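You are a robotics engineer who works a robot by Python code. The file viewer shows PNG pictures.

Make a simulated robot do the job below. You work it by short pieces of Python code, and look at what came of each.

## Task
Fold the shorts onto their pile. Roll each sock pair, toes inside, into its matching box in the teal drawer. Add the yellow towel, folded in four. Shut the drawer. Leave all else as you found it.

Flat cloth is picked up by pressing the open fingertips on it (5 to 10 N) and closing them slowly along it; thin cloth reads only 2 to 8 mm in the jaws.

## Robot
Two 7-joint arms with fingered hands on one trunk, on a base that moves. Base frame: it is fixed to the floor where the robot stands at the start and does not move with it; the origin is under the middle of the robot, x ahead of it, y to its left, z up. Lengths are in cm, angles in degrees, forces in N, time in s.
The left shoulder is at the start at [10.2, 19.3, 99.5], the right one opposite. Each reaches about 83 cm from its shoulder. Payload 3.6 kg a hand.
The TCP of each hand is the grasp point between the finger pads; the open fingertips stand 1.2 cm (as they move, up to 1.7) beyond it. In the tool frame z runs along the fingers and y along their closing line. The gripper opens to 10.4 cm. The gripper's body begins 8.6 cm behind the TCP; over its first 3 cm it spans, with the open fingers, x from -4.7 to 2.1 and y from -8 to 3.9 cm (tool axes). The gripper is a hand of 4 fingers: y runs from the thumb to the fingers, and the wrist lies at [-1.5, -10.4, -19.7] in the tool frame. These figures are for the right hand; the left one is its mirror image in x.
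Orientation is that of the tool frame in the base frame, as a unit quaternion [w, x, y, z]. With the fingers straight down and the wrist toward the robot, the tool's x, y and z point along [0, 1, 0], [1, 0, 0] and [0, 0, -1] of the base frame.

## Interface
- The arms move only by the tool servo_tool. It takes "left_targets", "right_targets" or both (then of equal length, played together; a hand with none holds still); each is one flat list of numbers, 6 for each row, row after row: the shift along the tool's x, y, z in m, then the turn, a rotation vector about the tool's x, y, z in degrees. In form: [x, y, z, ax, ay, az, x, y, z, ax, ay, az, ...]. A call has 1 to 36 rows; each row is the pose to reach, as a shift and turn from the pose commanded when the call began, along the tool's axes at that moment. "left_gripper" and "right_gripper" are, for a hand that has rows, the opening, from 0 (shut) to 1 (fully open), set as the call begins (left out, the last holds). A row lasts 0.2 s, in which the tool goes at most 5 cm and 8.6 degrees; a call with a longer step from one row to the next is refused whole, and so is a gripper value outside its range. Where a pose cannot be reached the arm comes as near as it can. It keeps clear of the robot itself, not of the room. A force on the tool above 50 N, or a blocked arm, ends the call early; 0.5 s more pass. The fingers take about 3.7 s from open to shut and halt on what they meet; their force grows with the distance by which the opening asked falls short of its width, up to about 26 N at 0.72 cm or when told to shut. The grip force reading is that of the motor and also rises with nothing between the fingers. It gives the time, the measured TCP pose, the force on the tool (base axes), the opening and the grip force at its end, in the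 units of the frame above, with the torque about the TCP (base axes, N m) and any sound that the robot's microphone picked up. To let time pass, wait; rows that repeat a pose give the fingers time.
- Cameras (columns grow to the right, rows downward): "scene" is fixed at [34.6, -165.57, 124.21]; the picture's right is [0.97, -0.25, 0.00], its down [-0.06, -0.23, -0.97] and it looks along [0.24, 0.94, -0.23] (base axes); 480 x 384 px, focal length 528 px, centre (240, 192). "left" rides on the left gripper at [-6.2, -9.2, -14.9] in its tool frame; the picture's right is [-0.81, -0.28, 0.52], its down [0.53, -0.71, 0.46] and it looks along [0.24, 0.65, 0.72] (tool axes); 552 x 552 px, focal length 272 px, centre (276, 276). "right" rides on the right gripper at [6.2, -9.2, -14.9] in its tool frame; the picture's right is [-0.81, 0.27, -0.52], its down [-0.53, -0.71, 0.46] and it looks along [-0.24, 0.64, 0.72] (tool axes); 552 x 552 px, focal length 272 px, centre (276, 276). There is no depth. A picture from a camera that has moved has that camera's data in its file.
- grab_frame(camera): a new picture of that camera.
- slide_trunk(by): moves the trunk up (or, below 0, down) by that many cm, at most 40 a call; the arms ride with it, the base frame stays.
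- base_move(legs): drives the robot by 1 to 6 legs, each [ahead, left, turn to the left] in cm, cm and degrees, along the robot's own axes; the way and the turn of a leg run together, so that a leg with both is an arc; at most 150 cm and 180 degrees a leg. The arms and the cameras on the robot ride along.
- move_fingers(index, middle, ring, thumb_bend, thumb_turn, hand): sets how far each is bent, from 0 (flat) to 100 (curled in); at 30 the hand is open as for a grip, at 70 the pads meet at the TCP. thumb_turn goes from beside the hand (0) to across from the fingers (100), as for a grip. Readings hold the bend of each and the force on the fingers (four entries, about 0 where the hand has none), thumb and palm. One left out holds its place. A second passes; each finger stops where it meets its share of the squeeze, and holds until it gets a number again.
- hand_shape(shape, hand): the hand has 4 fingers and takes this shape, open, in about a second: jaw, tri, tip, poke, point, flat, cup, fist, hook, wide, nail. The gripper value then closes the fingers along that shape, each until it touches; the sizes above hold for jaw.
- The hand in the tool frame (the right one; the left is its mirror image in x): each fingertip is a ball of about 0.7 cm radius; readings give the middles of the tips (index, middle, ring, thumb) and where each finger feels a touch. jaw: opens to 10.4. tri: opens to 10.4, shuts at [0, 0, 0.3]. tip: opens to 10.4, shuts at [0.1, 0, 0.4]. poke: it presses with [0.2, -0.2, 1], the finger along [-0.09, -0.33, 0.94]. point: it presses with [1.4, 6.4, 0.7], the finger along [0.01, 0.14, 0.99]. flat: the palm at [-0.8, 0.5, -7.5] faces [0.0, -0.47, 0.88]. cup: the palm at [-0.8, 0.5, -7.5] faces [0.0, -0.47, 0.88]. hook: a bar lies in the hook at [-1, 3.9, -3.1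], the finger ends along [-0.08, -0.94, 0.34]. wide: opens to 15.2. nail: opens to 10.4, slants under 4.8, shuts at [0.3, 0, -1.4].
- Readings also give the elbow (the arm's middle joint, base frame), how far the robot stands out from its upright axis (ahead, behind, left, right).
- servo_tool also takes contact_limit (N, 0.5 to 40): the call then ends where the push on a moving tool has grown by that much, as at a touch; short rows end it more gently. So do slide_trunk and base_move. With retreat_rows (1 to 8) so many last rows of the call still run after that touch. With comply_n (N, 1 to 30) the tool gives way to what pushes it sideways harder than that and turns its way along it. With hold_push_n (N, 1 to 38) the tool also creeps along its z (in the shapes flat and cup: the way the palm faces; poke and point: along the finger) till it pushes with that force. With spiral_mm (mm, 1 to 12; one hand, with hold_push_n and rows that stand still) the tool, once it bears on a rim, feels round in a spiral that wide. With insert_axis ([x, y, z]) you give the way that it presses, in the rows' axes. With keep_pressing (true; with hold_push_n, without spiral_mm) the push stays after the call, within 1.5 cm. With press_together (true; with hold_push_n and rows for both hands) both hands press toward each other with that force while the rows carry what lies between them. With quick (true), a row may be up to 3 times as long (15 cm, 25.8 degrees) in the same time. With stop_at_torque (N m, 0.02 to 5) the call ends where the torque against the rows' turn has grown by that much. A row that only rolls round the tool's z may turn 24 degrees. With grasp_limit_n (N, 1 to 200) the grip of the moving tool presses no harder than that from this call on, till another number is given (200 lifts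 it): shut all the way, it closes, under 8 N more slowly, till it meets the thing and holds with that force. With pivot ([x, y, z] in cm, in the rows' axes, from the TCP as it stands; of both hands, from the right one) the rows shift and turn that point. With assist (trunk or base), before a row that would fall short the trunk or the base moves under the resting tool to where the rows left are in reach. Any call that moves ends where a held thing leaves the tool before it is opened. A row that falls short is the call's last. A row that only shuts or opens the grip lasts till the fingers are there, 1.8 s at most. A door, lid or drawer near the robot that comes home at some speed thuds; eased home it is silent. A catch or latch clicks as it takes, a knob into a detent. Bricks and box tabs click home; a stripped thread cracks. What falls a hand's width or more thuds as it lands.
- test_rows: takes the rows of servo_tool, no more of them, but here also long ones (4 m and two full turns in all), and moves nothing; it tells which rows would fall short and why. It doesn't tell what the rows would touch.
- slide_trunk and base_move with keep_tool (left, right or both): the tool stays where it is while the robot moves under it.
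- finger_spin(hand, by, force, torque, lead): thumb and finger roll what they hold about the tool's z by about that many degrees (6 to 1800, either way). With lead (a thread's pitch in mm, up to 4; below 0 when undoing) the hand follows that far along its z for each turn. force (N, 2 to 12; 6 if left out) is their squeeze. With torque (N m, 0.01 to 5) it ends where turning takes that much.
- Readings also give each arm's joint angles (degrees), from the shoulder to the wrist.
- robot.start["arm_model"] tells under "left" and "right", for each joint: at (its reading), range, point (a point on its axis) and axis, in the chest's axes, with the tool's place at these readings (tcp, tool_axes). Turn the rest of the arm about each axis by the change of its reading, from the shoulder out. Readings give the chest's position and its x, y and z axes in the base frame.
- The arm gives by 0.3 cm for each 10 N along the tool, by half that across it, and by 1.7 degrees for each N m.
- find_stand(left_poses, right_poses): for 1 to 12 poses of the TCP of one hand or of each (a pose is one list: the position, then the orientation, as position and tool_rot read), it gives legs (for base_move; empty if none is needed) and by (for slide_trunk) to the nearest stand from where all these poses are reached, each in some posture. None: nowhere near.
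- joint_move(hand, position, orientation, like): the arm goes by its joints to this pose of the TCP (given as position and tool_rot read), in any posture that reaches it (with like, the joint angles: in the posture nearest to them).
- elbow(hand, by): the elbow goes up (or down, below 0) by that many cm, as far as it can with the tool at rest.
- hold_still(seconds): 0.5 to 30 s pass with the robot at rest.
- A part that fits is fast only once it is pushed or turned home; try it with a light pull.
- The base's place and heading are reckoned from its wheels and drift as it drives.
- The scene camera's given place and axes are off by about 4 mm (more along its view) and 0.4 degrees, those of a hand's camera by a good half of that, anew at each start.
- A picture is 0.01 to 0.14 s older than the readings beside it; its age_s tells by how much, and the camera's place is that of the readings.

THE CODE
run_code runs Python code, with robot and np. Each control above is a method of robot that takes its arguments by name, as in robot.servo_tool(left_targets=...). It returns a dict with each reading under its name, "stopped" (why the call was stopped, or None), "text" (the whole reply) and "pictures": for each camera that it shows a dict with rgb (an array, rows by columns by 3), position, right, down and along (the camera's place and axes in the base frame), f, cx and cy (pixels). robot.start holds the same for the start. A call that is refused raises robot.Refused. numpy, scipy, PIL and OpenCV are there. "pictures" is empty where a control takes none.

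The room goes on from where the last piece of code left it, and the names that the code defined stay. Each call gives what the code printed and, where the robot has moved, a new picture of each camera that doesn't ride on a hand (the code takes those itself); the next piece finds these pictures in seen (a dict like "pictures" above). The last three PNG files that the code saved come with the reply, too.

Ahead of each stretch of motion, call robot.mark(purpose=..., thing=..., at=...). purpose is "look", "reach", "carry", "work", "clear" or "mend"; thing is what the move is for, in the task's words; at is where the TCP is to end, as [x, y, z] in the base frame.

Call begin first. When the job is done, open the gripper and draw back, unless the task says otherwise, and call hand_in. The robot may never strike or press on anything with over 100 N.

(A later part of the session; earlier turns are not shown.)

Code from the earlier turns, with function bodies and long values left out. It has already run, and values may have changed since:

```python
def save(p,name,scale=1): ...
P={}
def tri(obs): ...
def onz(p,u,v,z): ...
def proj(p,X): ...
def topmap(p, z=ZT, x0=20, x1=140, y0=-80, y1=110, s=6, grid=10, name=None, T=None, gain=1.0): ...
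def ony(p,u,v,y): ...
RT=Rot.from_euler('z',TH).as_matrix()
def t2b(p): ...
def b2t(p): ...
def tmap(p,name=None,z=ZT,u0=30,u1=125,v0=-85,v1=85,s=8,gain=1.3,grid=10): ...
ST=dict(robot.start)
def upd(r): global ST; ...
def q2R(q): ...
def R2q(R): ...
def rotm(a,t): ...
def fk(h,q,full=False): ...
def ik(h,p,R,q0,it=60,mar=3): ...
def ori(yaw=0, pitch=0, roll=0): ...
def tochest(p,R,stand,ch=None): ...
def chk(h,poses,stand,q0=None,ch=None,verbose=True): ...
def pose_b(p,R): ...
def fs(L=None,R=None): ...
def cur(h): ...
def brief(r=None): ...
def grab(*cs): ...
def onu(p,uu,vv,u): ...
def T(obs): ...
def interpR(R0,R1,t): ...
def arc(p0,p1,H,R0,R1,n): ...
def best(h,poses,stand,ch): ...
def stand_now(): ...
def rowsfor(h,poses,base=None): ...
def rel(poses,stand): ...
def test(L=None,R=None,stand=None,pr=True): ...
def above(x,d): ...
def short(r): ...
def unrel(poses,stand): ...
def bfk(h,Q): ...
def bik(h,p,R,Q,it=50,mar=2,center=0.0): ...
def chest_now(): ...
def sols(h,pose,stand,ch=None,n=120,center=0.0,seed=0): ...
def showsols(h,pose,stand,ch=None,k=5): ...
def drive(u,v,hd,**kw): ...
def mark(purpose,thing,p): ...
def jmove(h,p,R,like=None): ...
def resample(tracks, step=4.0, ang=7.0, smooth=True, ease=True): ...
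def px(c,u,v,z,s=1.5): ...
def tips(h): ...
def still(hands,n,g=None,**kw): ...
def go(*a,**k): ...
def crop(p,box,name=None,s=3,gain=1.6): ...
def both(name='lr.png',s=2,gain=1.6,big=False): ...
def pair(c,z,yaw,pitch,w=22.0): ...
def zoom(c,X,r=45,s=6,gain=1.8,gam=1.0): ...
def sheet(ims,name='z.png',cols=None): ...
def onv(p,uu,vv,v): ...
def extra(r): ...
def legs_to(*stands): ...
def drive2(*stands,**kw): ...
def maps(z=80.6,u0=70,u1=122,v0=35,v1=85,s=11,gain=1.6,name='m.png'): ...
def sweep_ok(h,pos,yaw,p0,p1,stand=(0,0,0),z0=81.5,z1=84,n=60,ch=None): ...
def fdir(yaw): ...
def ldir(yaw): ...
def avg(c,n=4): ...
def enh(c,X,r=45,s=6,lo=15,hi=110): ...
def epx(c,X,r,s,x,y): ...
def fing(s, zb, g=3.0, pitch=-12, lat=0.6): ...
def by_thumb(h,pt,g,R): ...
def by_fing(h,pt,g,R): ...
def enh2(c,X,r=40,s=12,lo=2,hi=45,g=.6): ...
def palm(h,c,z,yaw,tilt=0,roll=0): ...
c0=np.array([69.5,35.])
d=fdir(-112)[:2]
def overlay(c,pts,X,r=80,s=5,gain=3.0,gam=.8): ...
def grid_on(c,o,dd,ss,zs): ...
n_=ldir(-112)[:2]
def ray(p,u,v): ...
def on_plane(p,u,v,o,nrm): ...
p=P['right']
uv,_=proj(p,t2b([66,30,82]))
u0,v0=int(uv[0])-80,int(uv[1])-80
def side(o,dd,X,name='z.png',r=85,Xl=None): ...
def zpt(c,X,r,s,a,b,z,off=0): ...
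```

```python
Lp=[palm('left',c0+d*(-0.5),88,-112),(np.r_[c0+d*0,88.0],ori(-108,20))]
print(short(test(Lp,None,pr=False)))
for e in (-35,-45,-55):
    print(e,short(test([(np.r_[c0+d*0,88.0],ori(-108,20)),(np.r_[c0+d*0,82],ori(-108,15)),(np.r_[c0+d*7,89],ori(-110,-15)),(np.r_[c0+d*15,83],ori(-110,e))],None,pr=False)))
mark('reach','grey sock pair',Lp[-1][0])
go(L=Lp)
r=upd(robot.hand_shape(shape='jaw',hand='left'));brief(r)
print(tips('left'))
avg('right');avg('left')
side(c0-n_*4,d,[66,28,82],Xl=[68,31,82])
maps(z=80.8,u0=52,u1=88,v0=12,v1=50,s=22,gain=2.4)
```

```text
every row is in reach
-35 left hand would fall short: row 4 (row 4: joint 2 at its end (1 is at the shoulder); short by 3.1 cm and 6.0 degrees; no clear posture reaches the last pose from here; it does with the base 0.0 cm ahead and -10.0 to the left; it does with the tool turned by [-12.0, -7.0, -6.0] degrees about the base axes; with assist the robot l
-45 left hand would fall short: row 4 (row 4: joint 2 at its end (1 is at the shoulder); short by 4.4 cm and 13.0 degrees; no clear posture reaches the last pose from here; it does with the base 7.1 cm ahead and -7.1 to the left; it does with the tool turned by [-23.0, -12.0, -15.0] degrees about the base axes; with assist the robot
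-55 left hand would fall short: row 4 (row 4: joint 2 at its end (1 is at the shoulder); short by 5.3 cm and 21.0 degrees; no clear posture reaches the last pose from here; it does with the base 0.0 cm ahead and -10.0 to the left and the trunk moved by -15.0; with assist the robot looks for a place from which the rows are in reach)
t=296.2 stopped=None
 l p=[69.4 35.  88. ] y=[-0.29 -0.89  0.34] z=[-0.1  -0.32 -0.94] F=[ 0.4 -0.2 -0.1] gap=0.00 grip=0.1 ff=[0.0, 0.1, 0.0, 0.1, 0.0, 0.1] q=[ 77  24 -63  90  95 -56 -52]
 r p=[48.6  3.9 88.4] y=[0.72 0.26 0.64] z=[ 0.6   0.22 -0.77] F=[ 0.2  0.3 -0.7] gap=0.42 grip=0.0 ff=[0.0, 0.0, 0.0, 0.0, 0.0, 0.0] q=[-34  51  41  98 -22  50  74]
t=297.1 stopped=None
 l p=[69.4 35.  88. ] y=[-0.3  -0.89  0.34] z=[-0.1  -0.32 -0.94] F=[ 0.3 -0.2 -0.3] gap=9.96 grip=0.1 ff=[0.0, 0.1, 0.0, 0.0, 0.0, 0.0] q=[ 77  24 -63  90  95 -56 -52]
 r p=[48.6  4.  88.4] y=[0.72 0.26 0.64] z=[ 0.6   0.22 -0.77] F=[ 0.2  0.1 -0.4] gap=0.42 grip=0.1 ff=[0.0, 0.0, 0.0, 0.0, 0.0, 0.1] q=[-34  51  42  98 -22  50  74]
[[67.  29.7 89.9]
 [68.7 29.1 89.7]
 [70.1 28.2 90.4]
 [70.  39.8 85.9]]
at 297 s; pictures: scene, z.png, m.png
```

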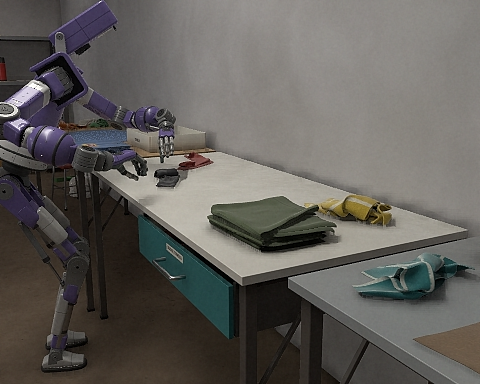

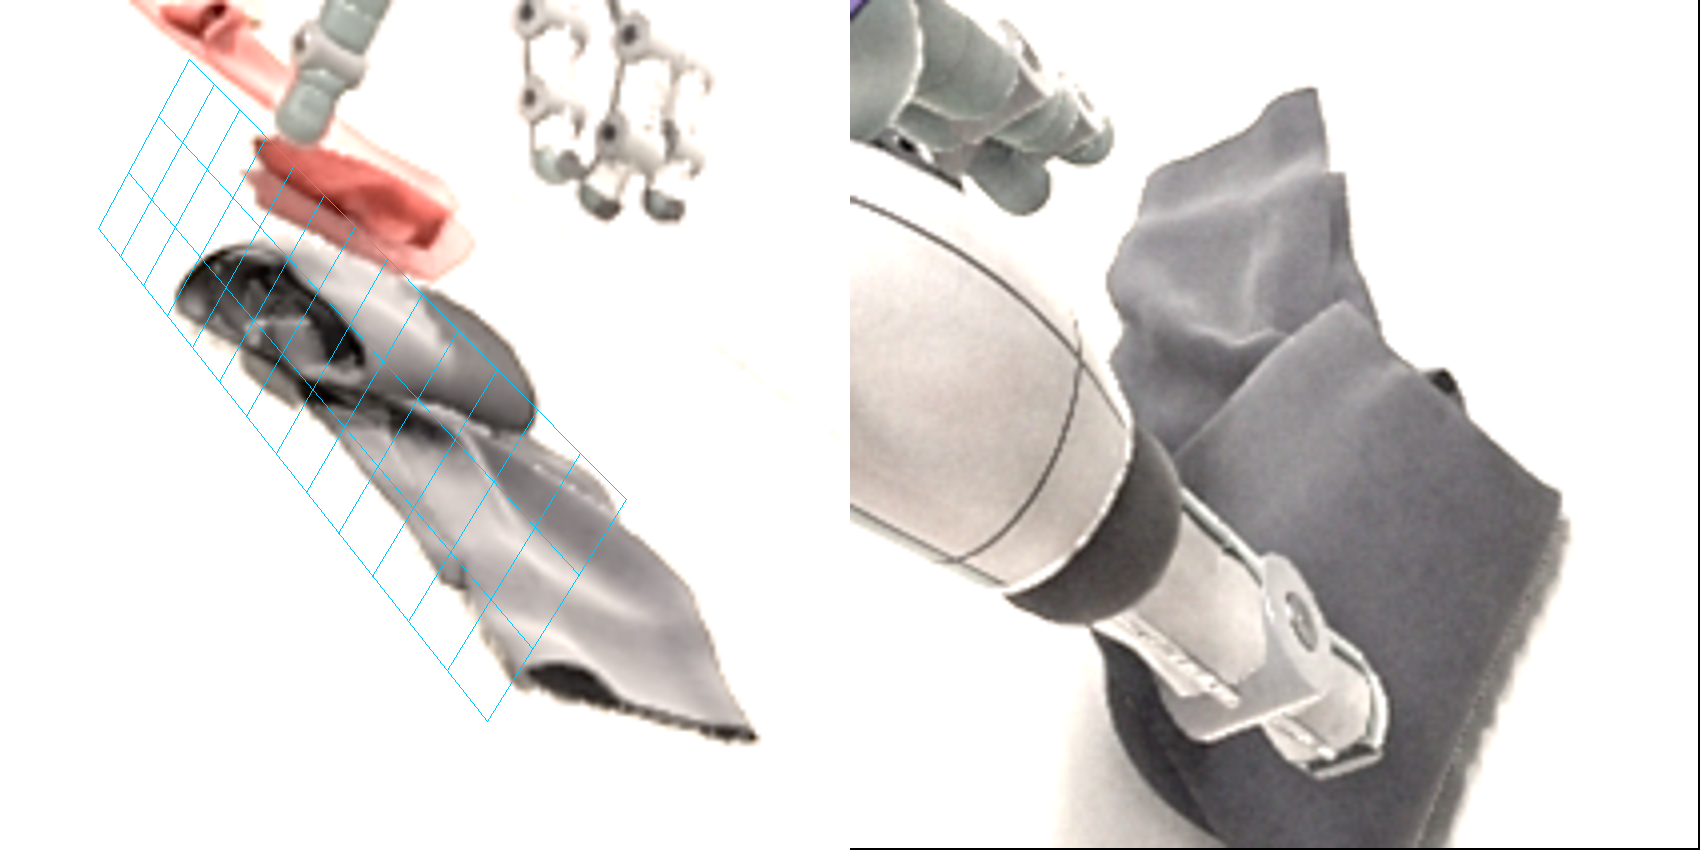

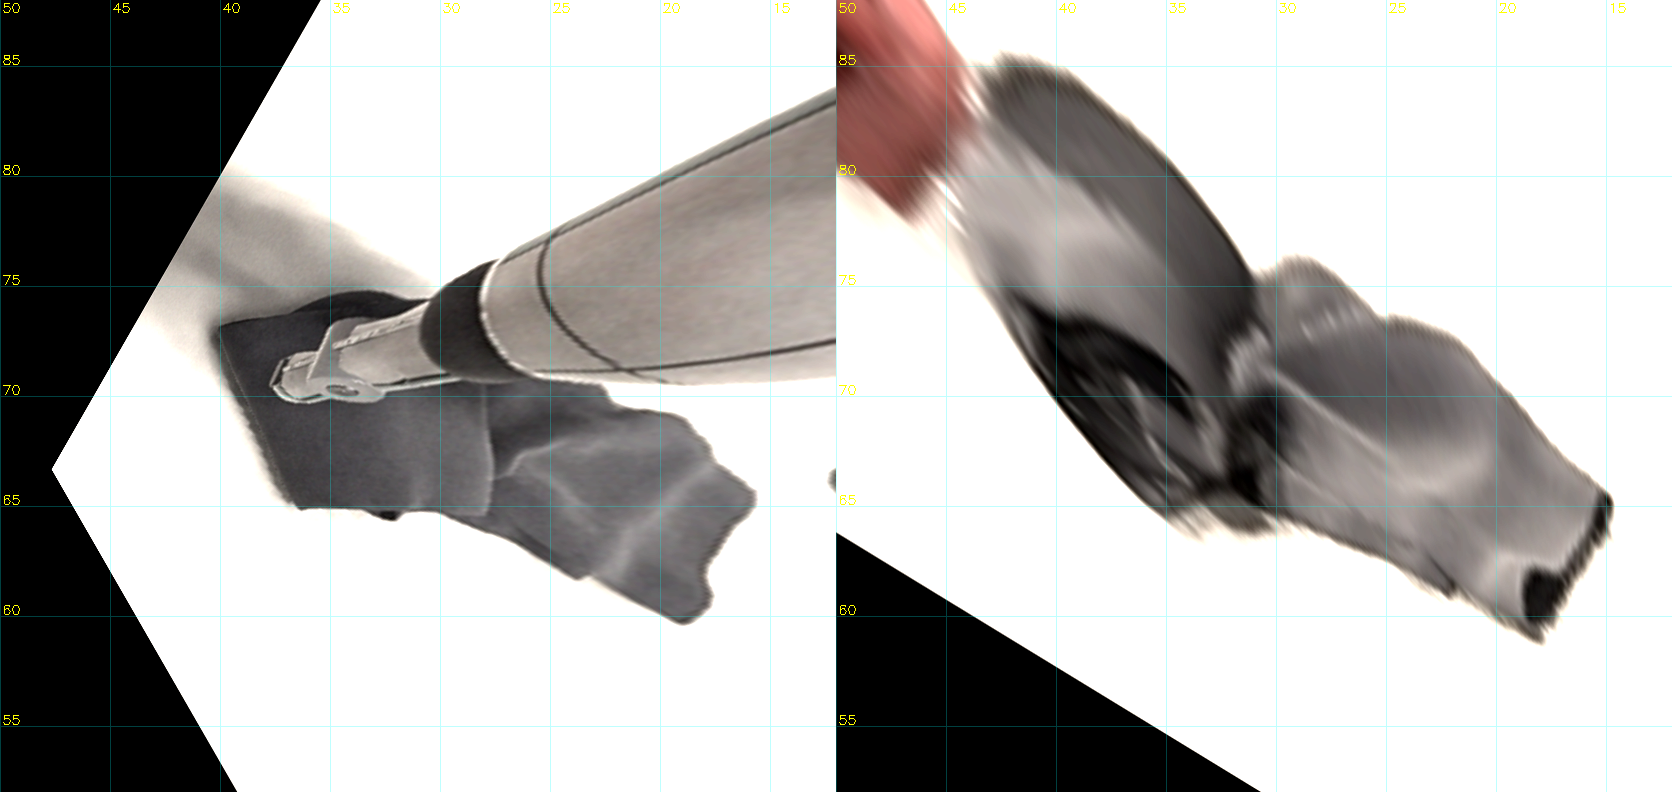

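```python
import inspect
S=lambda s,z,n=0:np.r_[c0+d*s+n_*n,z]
for st in [(27,42,-12.6),(27,36,-12.6),(28,45,-25)]:
    print(st,short(test([(S(0,88),ori(-108,20)),(S(0,82),ori(-108,15)),(S(7,89),ori(-110,-15)),(S(15,83),ori(-110,-50))],None,st,pr=False))[:150])
print(short(test([(S(-10,95),ori(-100,10))]*5,[(S(10,92,-10),ori(50,0)),(S(0,88),ori(70,-15)),(S(0,82),ori(70,-15)),(S(7,89),ori(70,10)),(S(15,83),ori(70,38))],pr=False)))
```

```text
(27, 42, -12.6) every row is in reach
(27, 36, -12.6) every row is in reach
(28, 45, -25) every row is in reach
every row is in reach
at 297 s; pictures: scene
```

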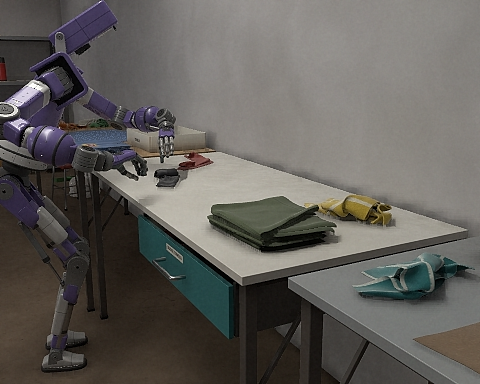

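```python
A=lambda *a:np.array(a,float)
Lp=[(A(67,42,92),ori(-90,20)),(A(62,51,91),ori(-60,22)),(A(59,54,88),ori(-38,25))]
Rp=[(A(55,12,91),ori(40,28)),(A(64,26,91),ori(75,8)),(A(68.8,36.3,86.5),ori(102,-8))]
flip=[(A(68.8,36.3,81.6),ori(102,-8)),(A(69,34.5,86.3),ori(96,2)),(A(68.8,29.5,88.8),ori(82,14)),(A(67.2,24.5,86.8),ori(67,27)),(A(65.7,21.8,83.2),ori(58,38))]
print(short(test(Lp+[Lp[-1]]*5,Rp+flip,pr=False)))
```

```text
left hand would fall short: row 2, 3, 4, 5, 6, 7, 8 (row 2: joint 4 at its end (1 is at the shoulder); short by 1.5 cm and 4.0 degrees; the last pose is in reach with the trunk moved by 5.0 cm; with assist the robot looks for a place from which the rows are in reach)
at 297 s; pictures: scene
```

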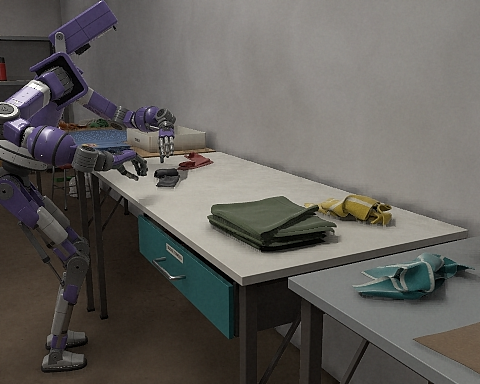

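```python
Lp=[(A(70,44,92),ori(-100,18)),(A(69,54,92),ori(-88,18)),(A(67,60,90),ori(-75,20))]
print(short(test(Lp+[Lp[-1]]*5,Rp+flip,pr=False)))
mark('reach','grey sock pair',flip[0][0])
go(L=Lp,R=Rp,gr=0.48)
print(tips('right'))
avg('right');avg('left')
maps(z=81,u0=52,u1=88,v0=12,v1=50,s=22,gain=2.4)
sheet([zoom('left',[69,33,82],r=80,s=5,gain=3.0,gam=.8),zoom('right',[69,35,82],r=100,s=4,gain=3.0,gam=.8)],'z.png')
```

```text
every row is in reach
t=300.6 stopped=None
 l p=[67.1 60.  90. ] y=[ 0.24 -0.91  0.35] z=[ 0.09 -0.33 -0.94] F=[ 0.3 -0.3  0.2] gap=9.65 grip=0.1 ff=[0.0, 0.1, 0.0, 0.0, 0.0, 0.1] q=[ 51  80 -52 130  96 -22 -35]
 r p=[68.8 36.3 86.7] y=[-0.21  0.97 -0.14] z=[ 0.03 -0.13 -0.99] F=[ 0.3  0.1 -0.4] gap=4.75 grip=0.1 ff=[0.0, 0.0, 0.0, 0.0, 0.0, 0.1] q=[-56 147  58  95 -54  49 106]
[[67.5 39.2 85.8]
 [69.1 39.7 85.8]
 [70.8 40.  86.2]
 [69.4 33.1 86.9]]
at 301 s; pictures: scene, m.png, z.png
```

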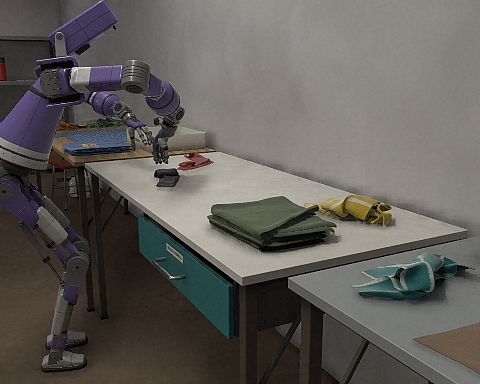

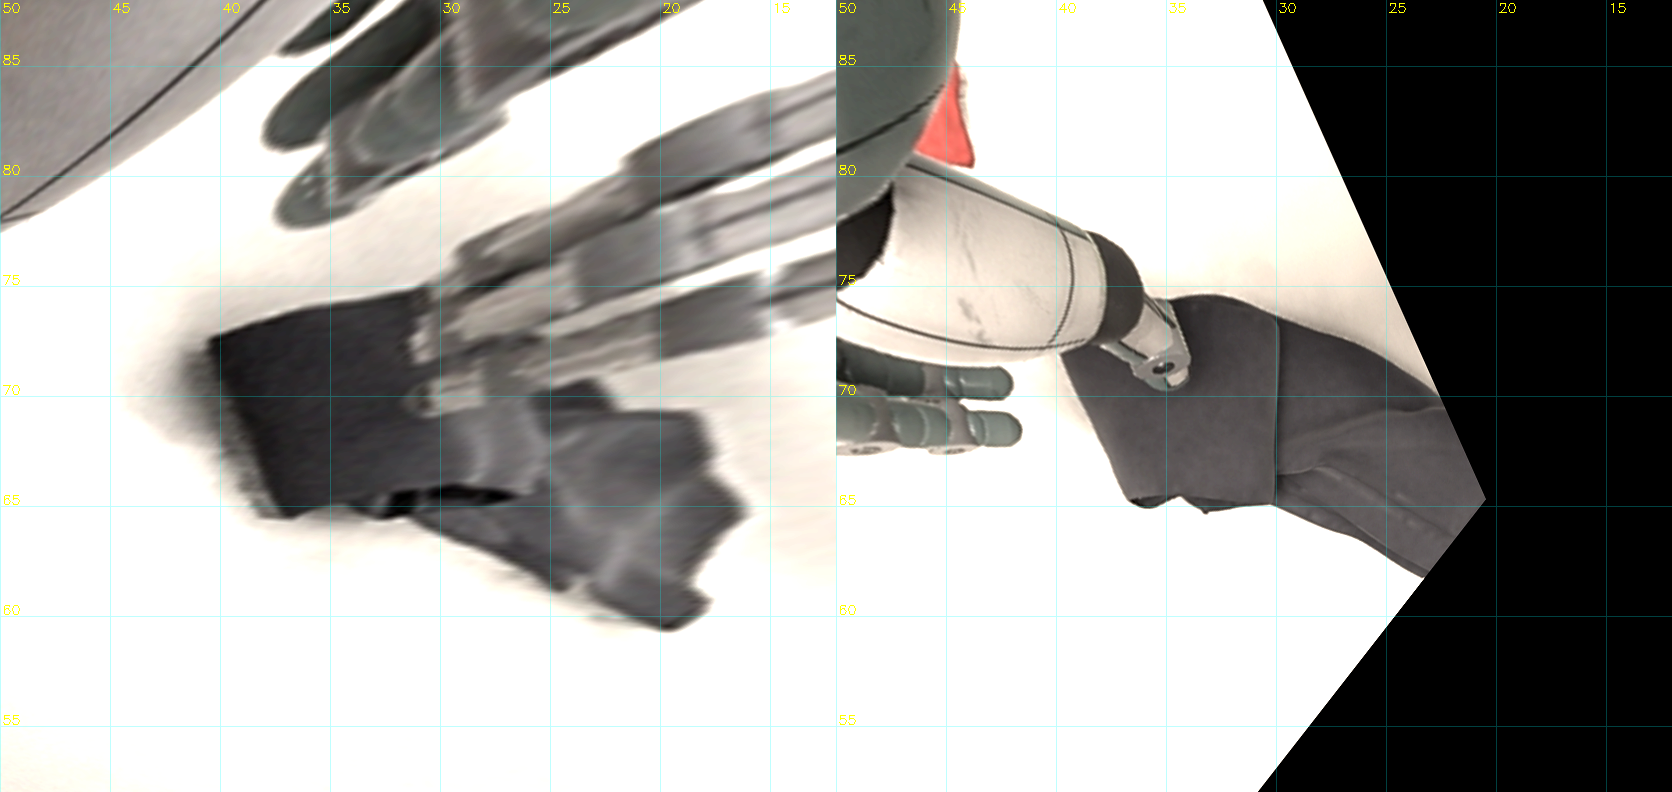

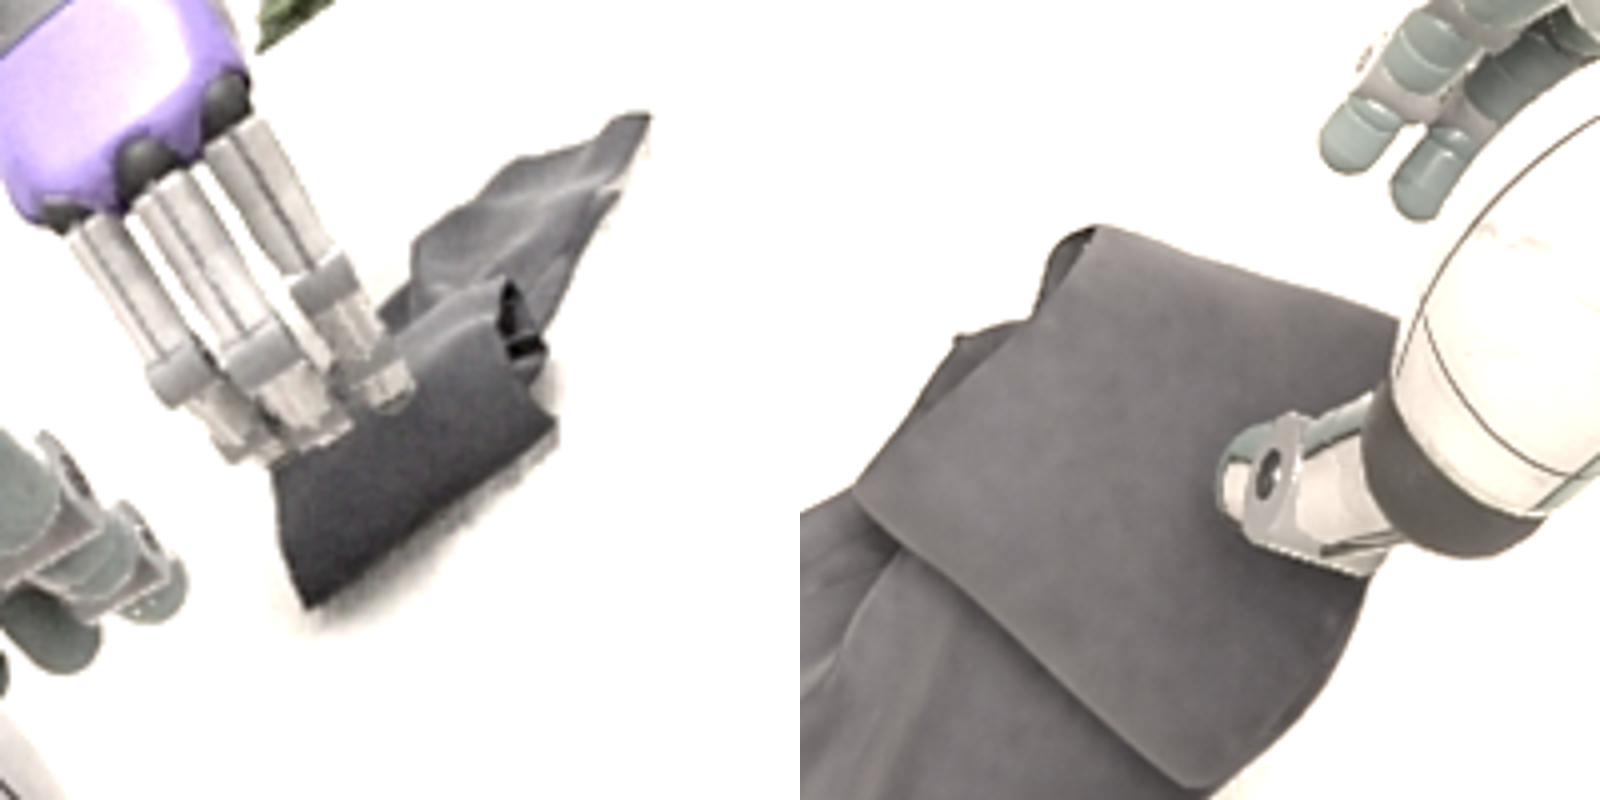

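```python
go(R=[(A(68.8,36.7,83.4),ori(101,-11))],show=False)
go(R=[(A(68.8,36.7,81.8),ori(101,-12))],step=0.6,contact_limit=4)
print(tips('right'))
r=still(['right'],10,g=0,hold_push_n=5,grasp_limit_n=16);brief(r)
print(tips('right'))
avg('right');avg('left')
sheet([zoom('left',[69,34,82],r=67,s=6,gain=3.0,gam=.8),zoom('right',[69,35,82],r=100,s=4,gain=3.0,gam=.8)],'z.png')
```

```text
NOT MOVED: right hand would fall short: row 3, 4 (row 3: joint 1, 2 at its end (1 is at the shoulder); short by 0.6 cm and 1.0 degrees; another posture of the arm reaches the last pose; with assist the robot looks for a place from which the rows are in reach)
Traceback (most recent call last):
  File "code104", line 2, in <module>
    go(R=[(A(68.8,36.7,81.8),ori(101,-12))],step=0.6,contact_limit=4)
    ~~^^^^^^^^^^^^^^^^^^^^^^^^^^^^^^^^^^^^^^^^^^^^^^^^^^^^^^^^^^^^^^^
  File "code17", line 5, in go
    if r is None: raise SystemExit('stopped: not in reach')
                  ^^^^^^^^^^^^^^^^^^^^^^^^^^^^^^^^^^^^^^^^^
SystemExit: stopped: not in reach
at 303 s; pictures: scene
```

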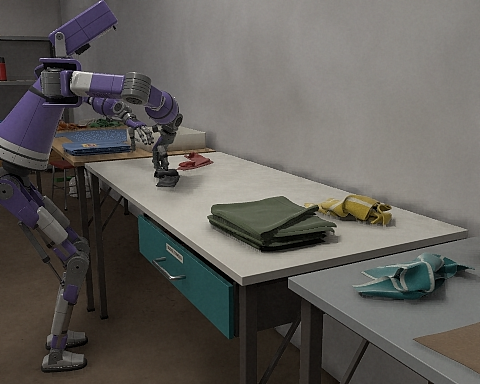

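```python
brief();print(tips('right'),b2t(ST['right_elbow']))
st=stand_now()
for pose in [(A(68.8,36.7,81.6),ori(101,-12)),flip[2],flip[-1]]:
    showsols('right',pose,st);print()
for yw,pt in [(101,-8),(95,-8),(95,-12),(90,-10)]:
    print(yw,pt,short(test(None,[(A(68.8,36.7,82.4),ori(yw,pt)),(A(68.8,36.7,81.3),ori(yw,pt))]+flip[1:],pr=False))[:200])
```

```text
t=303.5 stopped=None
 l p=[67.1 60.  90. ] y=[ 0.24 -0.91  0.34] z=[ 0.09 -0.33 -0.94] F=[ 0.2 -0.6  0. ] gap=9.65 grip=0.1 ff=[0.1, 0.1, 0.1, 0.0, 0.0, 0.0] q=[ 51  80 -52 130  96 -23 -35]
 r p=[68.8 36.7 83.4] y=[-0.19  0.96 -0.19] z=[ 0.04 -0.18 -0.98] F=[ 0.   0.2 -0.2] gap=4.75 grip=0.0 ff=[0.0, 0.0, 0.0, 0.0, 0.0, 0.1] q=[-65 147  65  94 -67  51 114]
[[67.7 39.5 82.4]
 [69.3 40.  82.3]
 [71.  40.3 82.7]
 [69.5 33.5 83.8]] [ 52.29696299  12.82956203 117.2       ]
r [69. 37. 82.] mar 51 [ 99  35 -95  93  97 -62 -62] elb [ 32. -35. 111.] wr [ 48. -13. 103.]
r [69. 37. 82.] mar 51 [ 99  35 -95  93 -83  63 118] elb [ 32. -35. 111.] wr [ 48. -13. 103.]
r [69. 37. 82.] mar 30 [ 74  31 -60  93  77 -85 -63] elb [ 28. -33. 102.] wr [ 48. -13. 103.]
r [69. 37. 82.] mar 29 [  73   30  -58   93 -104   86  117] elb [ 28. -33. 101.] wr [ 48. -13. 103.]
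r [69. 37. 82.] mar 12 [ 125   25 -135   93  -49   38  104] elb [ 36. -31. 122.] wr [ 48. -13. 103.]

r [69. 30. 89.] mar 52 [ 83  55 -68  92 -60  63 106] elb [ 24. -44. 109.] wr [ 49. -29. 105.]
r [69. 30. 89.] mar 47 [ 76  53 -58  92 114 -68 -72] elb [ 23. -43. 107.] wr [ 49. -29. 105.]
r [69. 30. 89.] mar 38 [ 112   55 -109   92  -36   50   92] elb [ 26. -44. 117.] wr [ 49. -29. 105.]
r [69. 30. 89.] mar 28 [103  56 -97  93 136 -53 -83] elb [ 26. -44. 114.] wr [ 49. -29. 105.]
r [69. 30. 89.] mar 24 [ 57  36 -21  92  92 -91 -66] elb [ 22. -37.  98.] wr [ 49. -29. 105.]

r [66. 22. 83.] mar 60 [ 43  62 -40  84 -30  54  74] elb [ 13. -46. 104.] wr [ 40. -43.  92.]
r [66. 22. 83.] mar 60 [ 67  68 -76  84  -8  50  59] elb [ 16. -48. 109.] wr [ 40. -43.  92.]
r [66. 22. 83.] mar 45 [ 30  44  -6  84 119 -69 -89] elb [ 11. -41.  97.] wr [ 40. -43.  92.]
r [66. 22. 83.] mar 44 [ 30  42  -4  84 -63  71  92] elb [ 11. -40.  96.] wr [ 40. -43.  92.]
r [66. 22. 83.] mar 34 [  94   67 -113   84   13   51   45] elb [ 19. -47. 113.] wr [ 40. -43.  92.]

101 -8 right hand would fall short: row 2 (row 2: joint 1, 2 at its end (1 is at the shoulder); short by 0.6 cm and 0.0 degrees; another posture of the arm reaches the last pose; with assist the robot looks 
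95 -8 every row is in reach
95 -12 right hand would fall short: row 2 (row 2: joint 1, 2 at its end (1 is at the shoulder); short by 0.5 cm and 0.0 degrees; another posture of the arm reaches the last pose; with assist the robot looks 
90 -10 every row is in reach
at 306 s; pictures: scene
```

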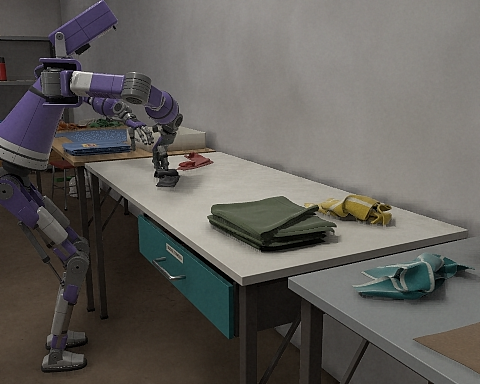

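```python
go(R=[(A(68.8,36.7,81.8),ori(94,-8))],step=0.6,ang=2.5,contact_limit=4)
print(tips('right'))
r=still(['right'],10,g=0,hold_push_n=5,grasp_limit_n=16);brief(r)
print(tips('right'))
avg('right');avg('left')
sheet([zoom('left',[69,34,82],r=67,s=6,gain=3.0,gam=.8),zoom('right',[69,35,82],r=100,s=4,gain=3.0,gam=.8)],'z.png')
```

```text
t=308.9 stopped=None
 l p=[67.1 60.  90. ] y=[ 0.24 -0.91  0.34] z=[ 0.09 -0.33 -0.94] F=[ 0.3 -0.6 -0.1] gap=9.65 grip=0.1 ff=[0.0, 0.1, 0.1, 0.1, 0.0, 0.0] q=[ 51  80 -52 130  96 -23 -35]
 r p=[68.8 36.8 81.9] y=[-0.07  0.99 -0.14] z=[ 0.01 -0.14 -0.99] F=[0.9 0.5 2.5] gap=4.79 grip=0.1 ff=[0.0, 0.1, 0.1, 0.0, 0.1, 0.0] q=[-67 145  65  94 -66  46 116]
[[68.  39.8 81.1]
 [69.7 40.  81. ]
 [71.4 40.  81.4]
 [69.2 33.4 82.1]]
   >> left_mean force: [0.36, -0.42, -0.09]
   >> right_mean force: [0.95, -0.7, 5.31]
t=313.1 stopped=None
 l p=[67. 60. 90.] y=[ 0.24 -0.91  0.34] z=[ 0.09 -0.33 -0.94] F=[ 0.3 -0.5  0. ] gap=9.65 grip=0.0 ff=[0.0, 0.1, 0.0, 0.0, 0.0, 0.1] q=[ 51  80 -52 130  96 -23 -35]
 r p=[68.8 36.7 81.9] y=[-0.07  0.99 -0.14] z=[ 0.01 -0.14 -0.99] F=[ 0.7 -0.9  5.7] gap=0.00 grip=15.7 ff=[0.0, 0.0, 0.1, 0.1, 0.0, 0.0] q=[-67 145  64  94 -66  46 117]
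[[68.  36.6 81.6]
 [70.1 36.7 81.5]
 [71.7 36.9 82. ]
 [69.  34.6 81.9]]
at 313 s; pictures: scene, z.png
```

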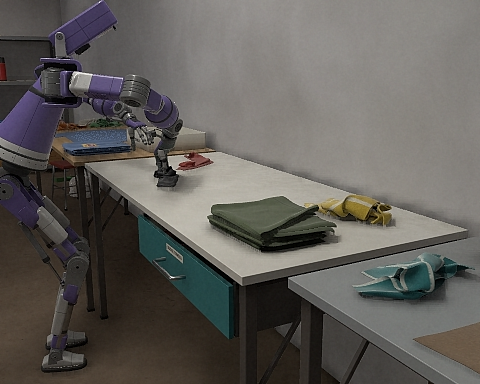

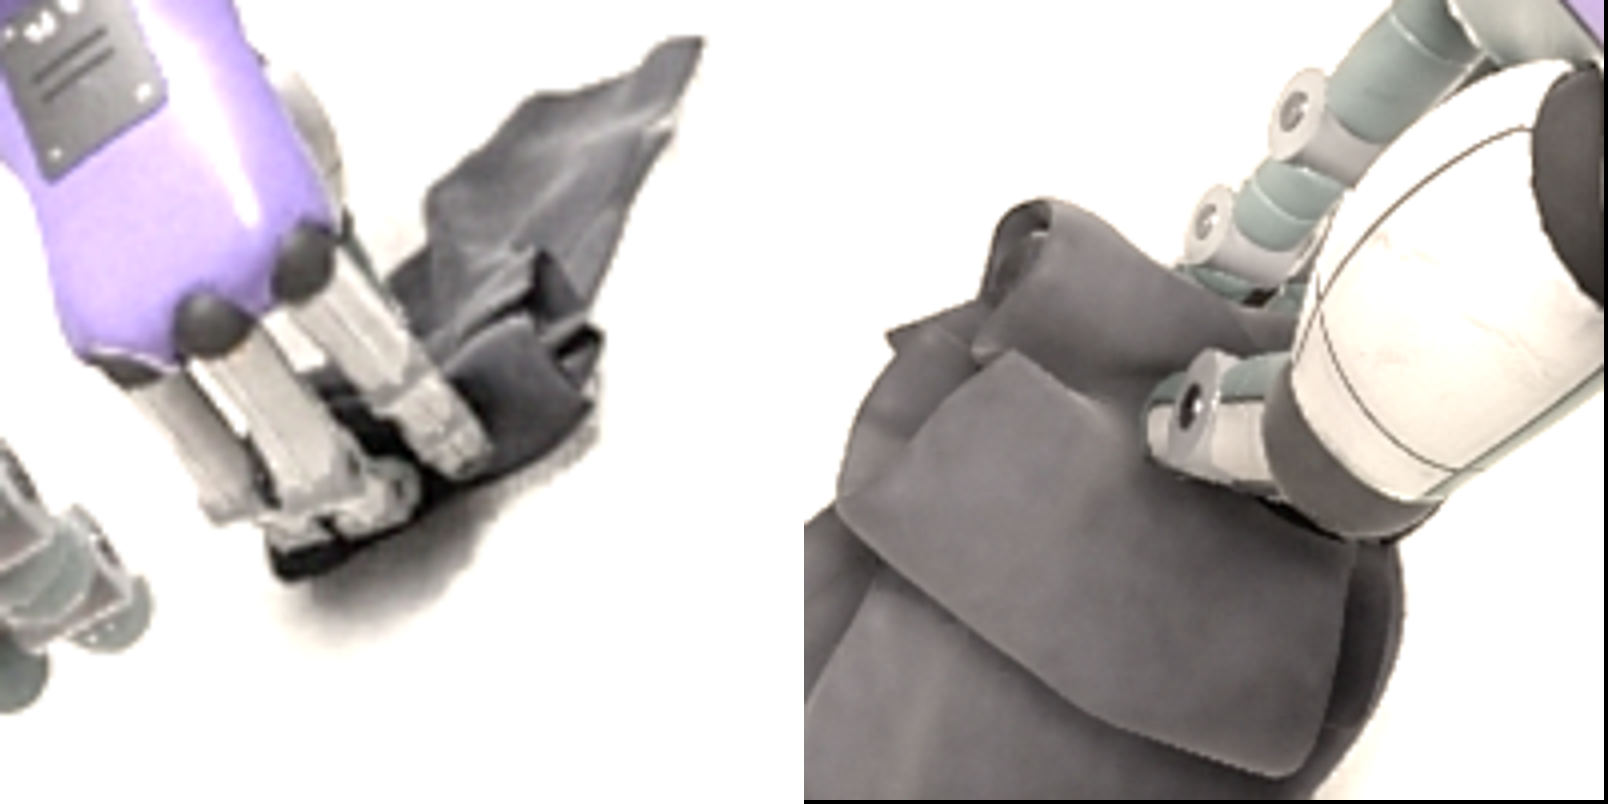

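```python
flip=[(A(68.9,35.4,85.3),ori(92,0)),(A(68.8,32.2,87.8),ori(85,10)),(A(68.0,27.8,87.8),ori(75,21)),(A(66.6,24.3,85.8),ori(65,31)),(A(65.7,22.8,83.6),ori(60,38))]
mark('work','grey sock pair',flip[-1][0])
go(R=flip,step=1.6,ang=5)
print(tips('right'))
avg('right');avg('left')
sheet([zoom('left',[67,27,82],r=67,s=6,gain=3.0,gam=.8),zoom('right',[67,25,82],r=100,s=4,gain=3.0,gam=.8)],'z.png')
maps(z=81,u0=52,u1=88,v0=8,v1=46,s=22,gain=2.4)
```

```text
t=317.3 stopped=None
 l p=[67.1 60.  90. ] y=[ 0.24 -0.91  0.34] z=[ 0.09 -0.33 -0.94] F=[-0.4 -0.4 -0.3] gap=9.65 grip=0.1 ff=[0.0, 0.1, 0.0, 0.0, 0.0, 0.0] q=[ 51  80 -52 130  96 -23 -35]
 r p=[65.5 22.8 83.4] y=[0.4  0.68 0.62] z=[ 0.31  0.54 -0.79] F=[0.3 0.4 0.2] gap=0.00 grip=16.2 ff=[0.0, 0.0, 0.0, 0.1, 0.0, 0.0] q=[-66 120  37  85  32  56  32]
[[64.9 23.4 83.2]
 [66.7 22.6 83.1]
 [67.9 21.4 83.5]
 [64.9 21.7 82.1]]
at 318 s; pictures: scene, z.png, m.png
```

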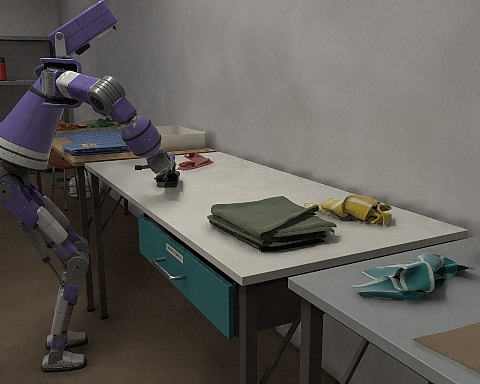

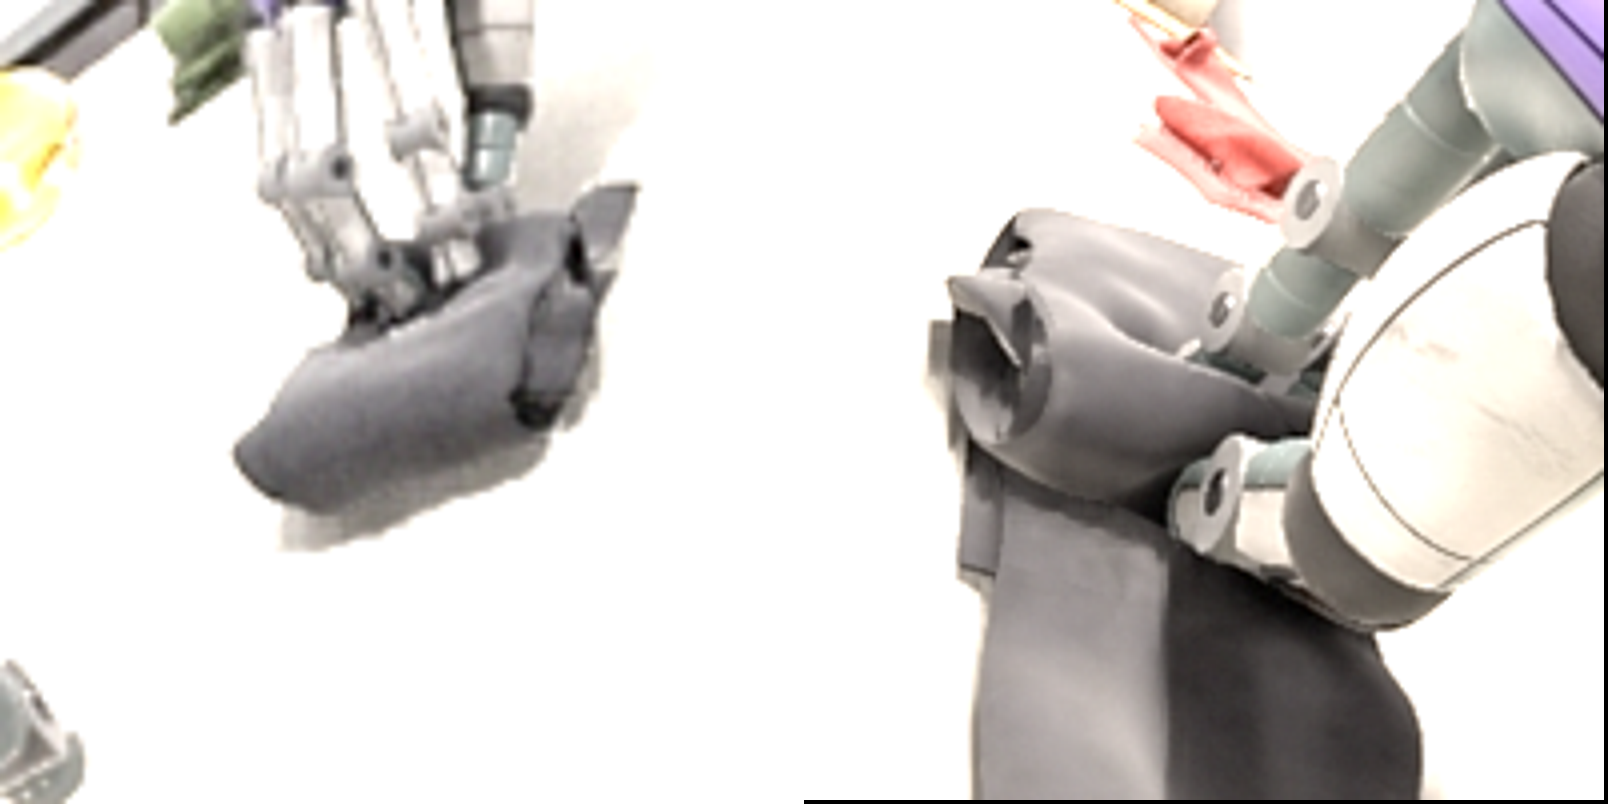

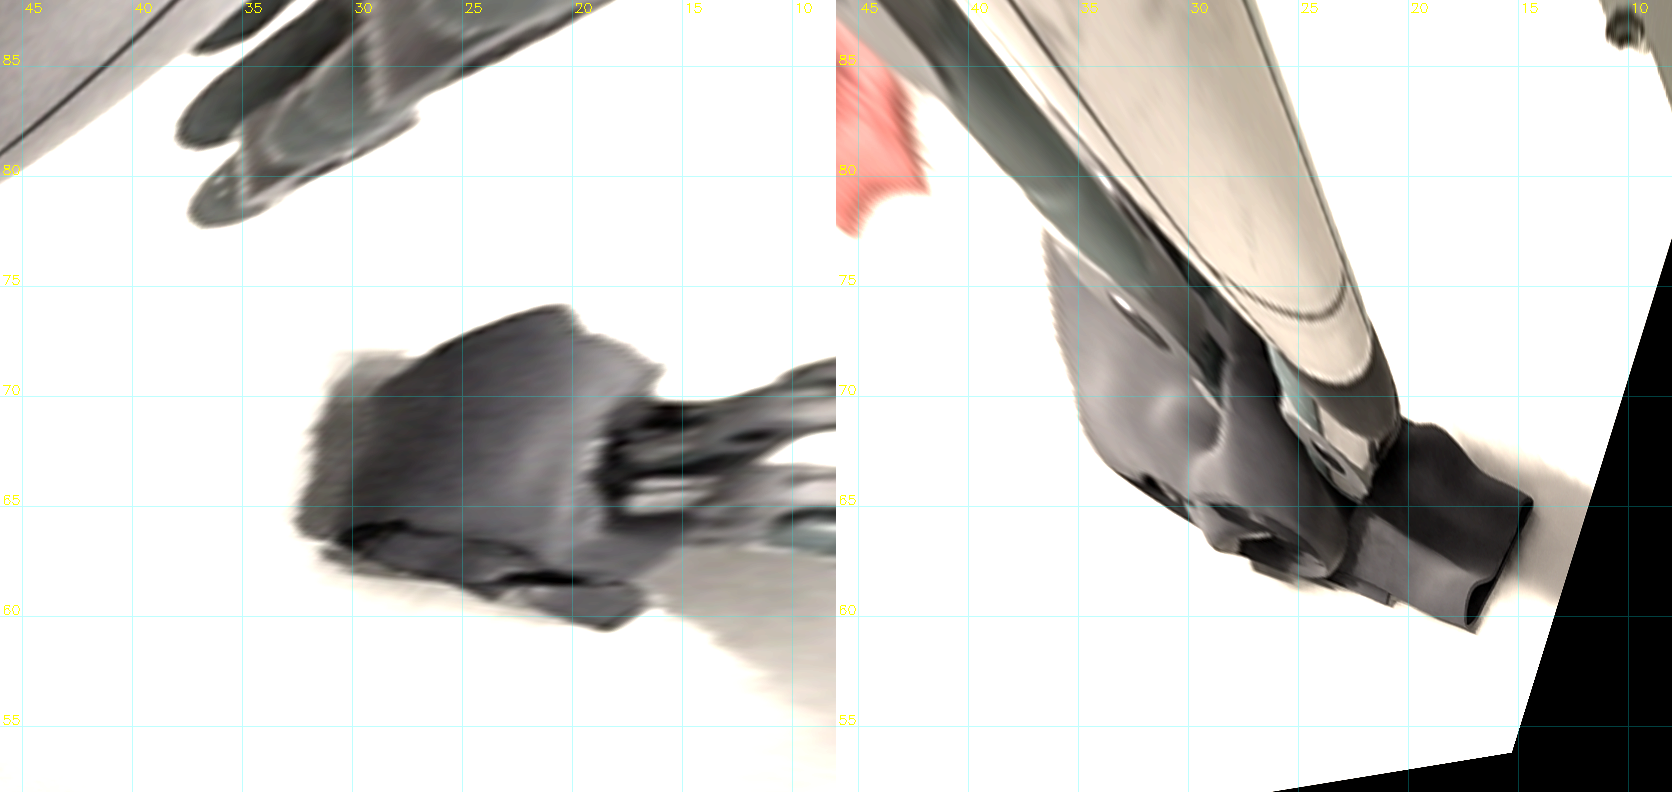

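```python
R38=ori(60,38)
go(R=[(A(65.1,21.8,83.0),R38)],step=1.0,show=False)
th=tips('right')[3];print(th)
mark('reach','grey sock pair',A(67,28,87.5))
f_=fdir(-120)
w=[by_thumb('right',th+f_*0.3+[0,0,0.0],1.5,R38),by_thumb('right',th+f_*1.2+[0,0,.1],2.8,R38),by_thumb('right',th+f_*2.6+[0,0,.8],4.0,ori(60,34))]
print([x[0].round(1) for x in w])
go(R=w,gr=0.48,step=0.7,show=False)
go(R=[(A(65,21.5,87.8),ori(64,22)),(A(66.6,26,88.6),ori(74,2))],step=2.5)
print(tips('right'))
avg('right');avg('left')
sheet([zoom('left',[67,26,82],r=67,s=6,gain=3.0,gam=.8),zoom('right',[67,25,82],r=100,s=4,gain=3.0,gam=.8)],'z.png')
maps(z=81.5,u0=52,u1=88,v0=8,v1=46,s=22,gain=2.4)
```

```text
[64.5 20.7 81.7]
[array([64.9, 21.3, 82.8]), array([64.7, 21. , 83.3]), array([64.3, 20.3, 84.2])]
t=324.1 stopped=None
 l p=[67.1 60.  90. ] y=[ 0.24 -0.91  0.34] z=[ 0.09 -0.33 -0.94] F=[-0.1 -0.5 -0.2] gap=9.65 grip=0.1 ff=[0.0, 0.0, 0.0, 0.1, 0.0, 0.1] q=[ 51  80 -52 130  96 -23 -35]
 r p=[66.6 25.9 88.6] y=[0.28 0.96 0.04] z=[ 0.01  0.04 -1.  ] F=[ 0.2 -0.  -0.7] gap=5.02 grip=0.1 ff=[0.0, 0.0, 0.0, 0.1, 0.0, 0.0] q=[-30 146  11 102  18  33  57]
[[67.  29.2 88.4]
 [68.6 28.6 88.3]
 [70.2 28.3 88.7]
 [65.8 22.8 88.2]]
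at 324 s; pictures: scene, z.png, m.png
```

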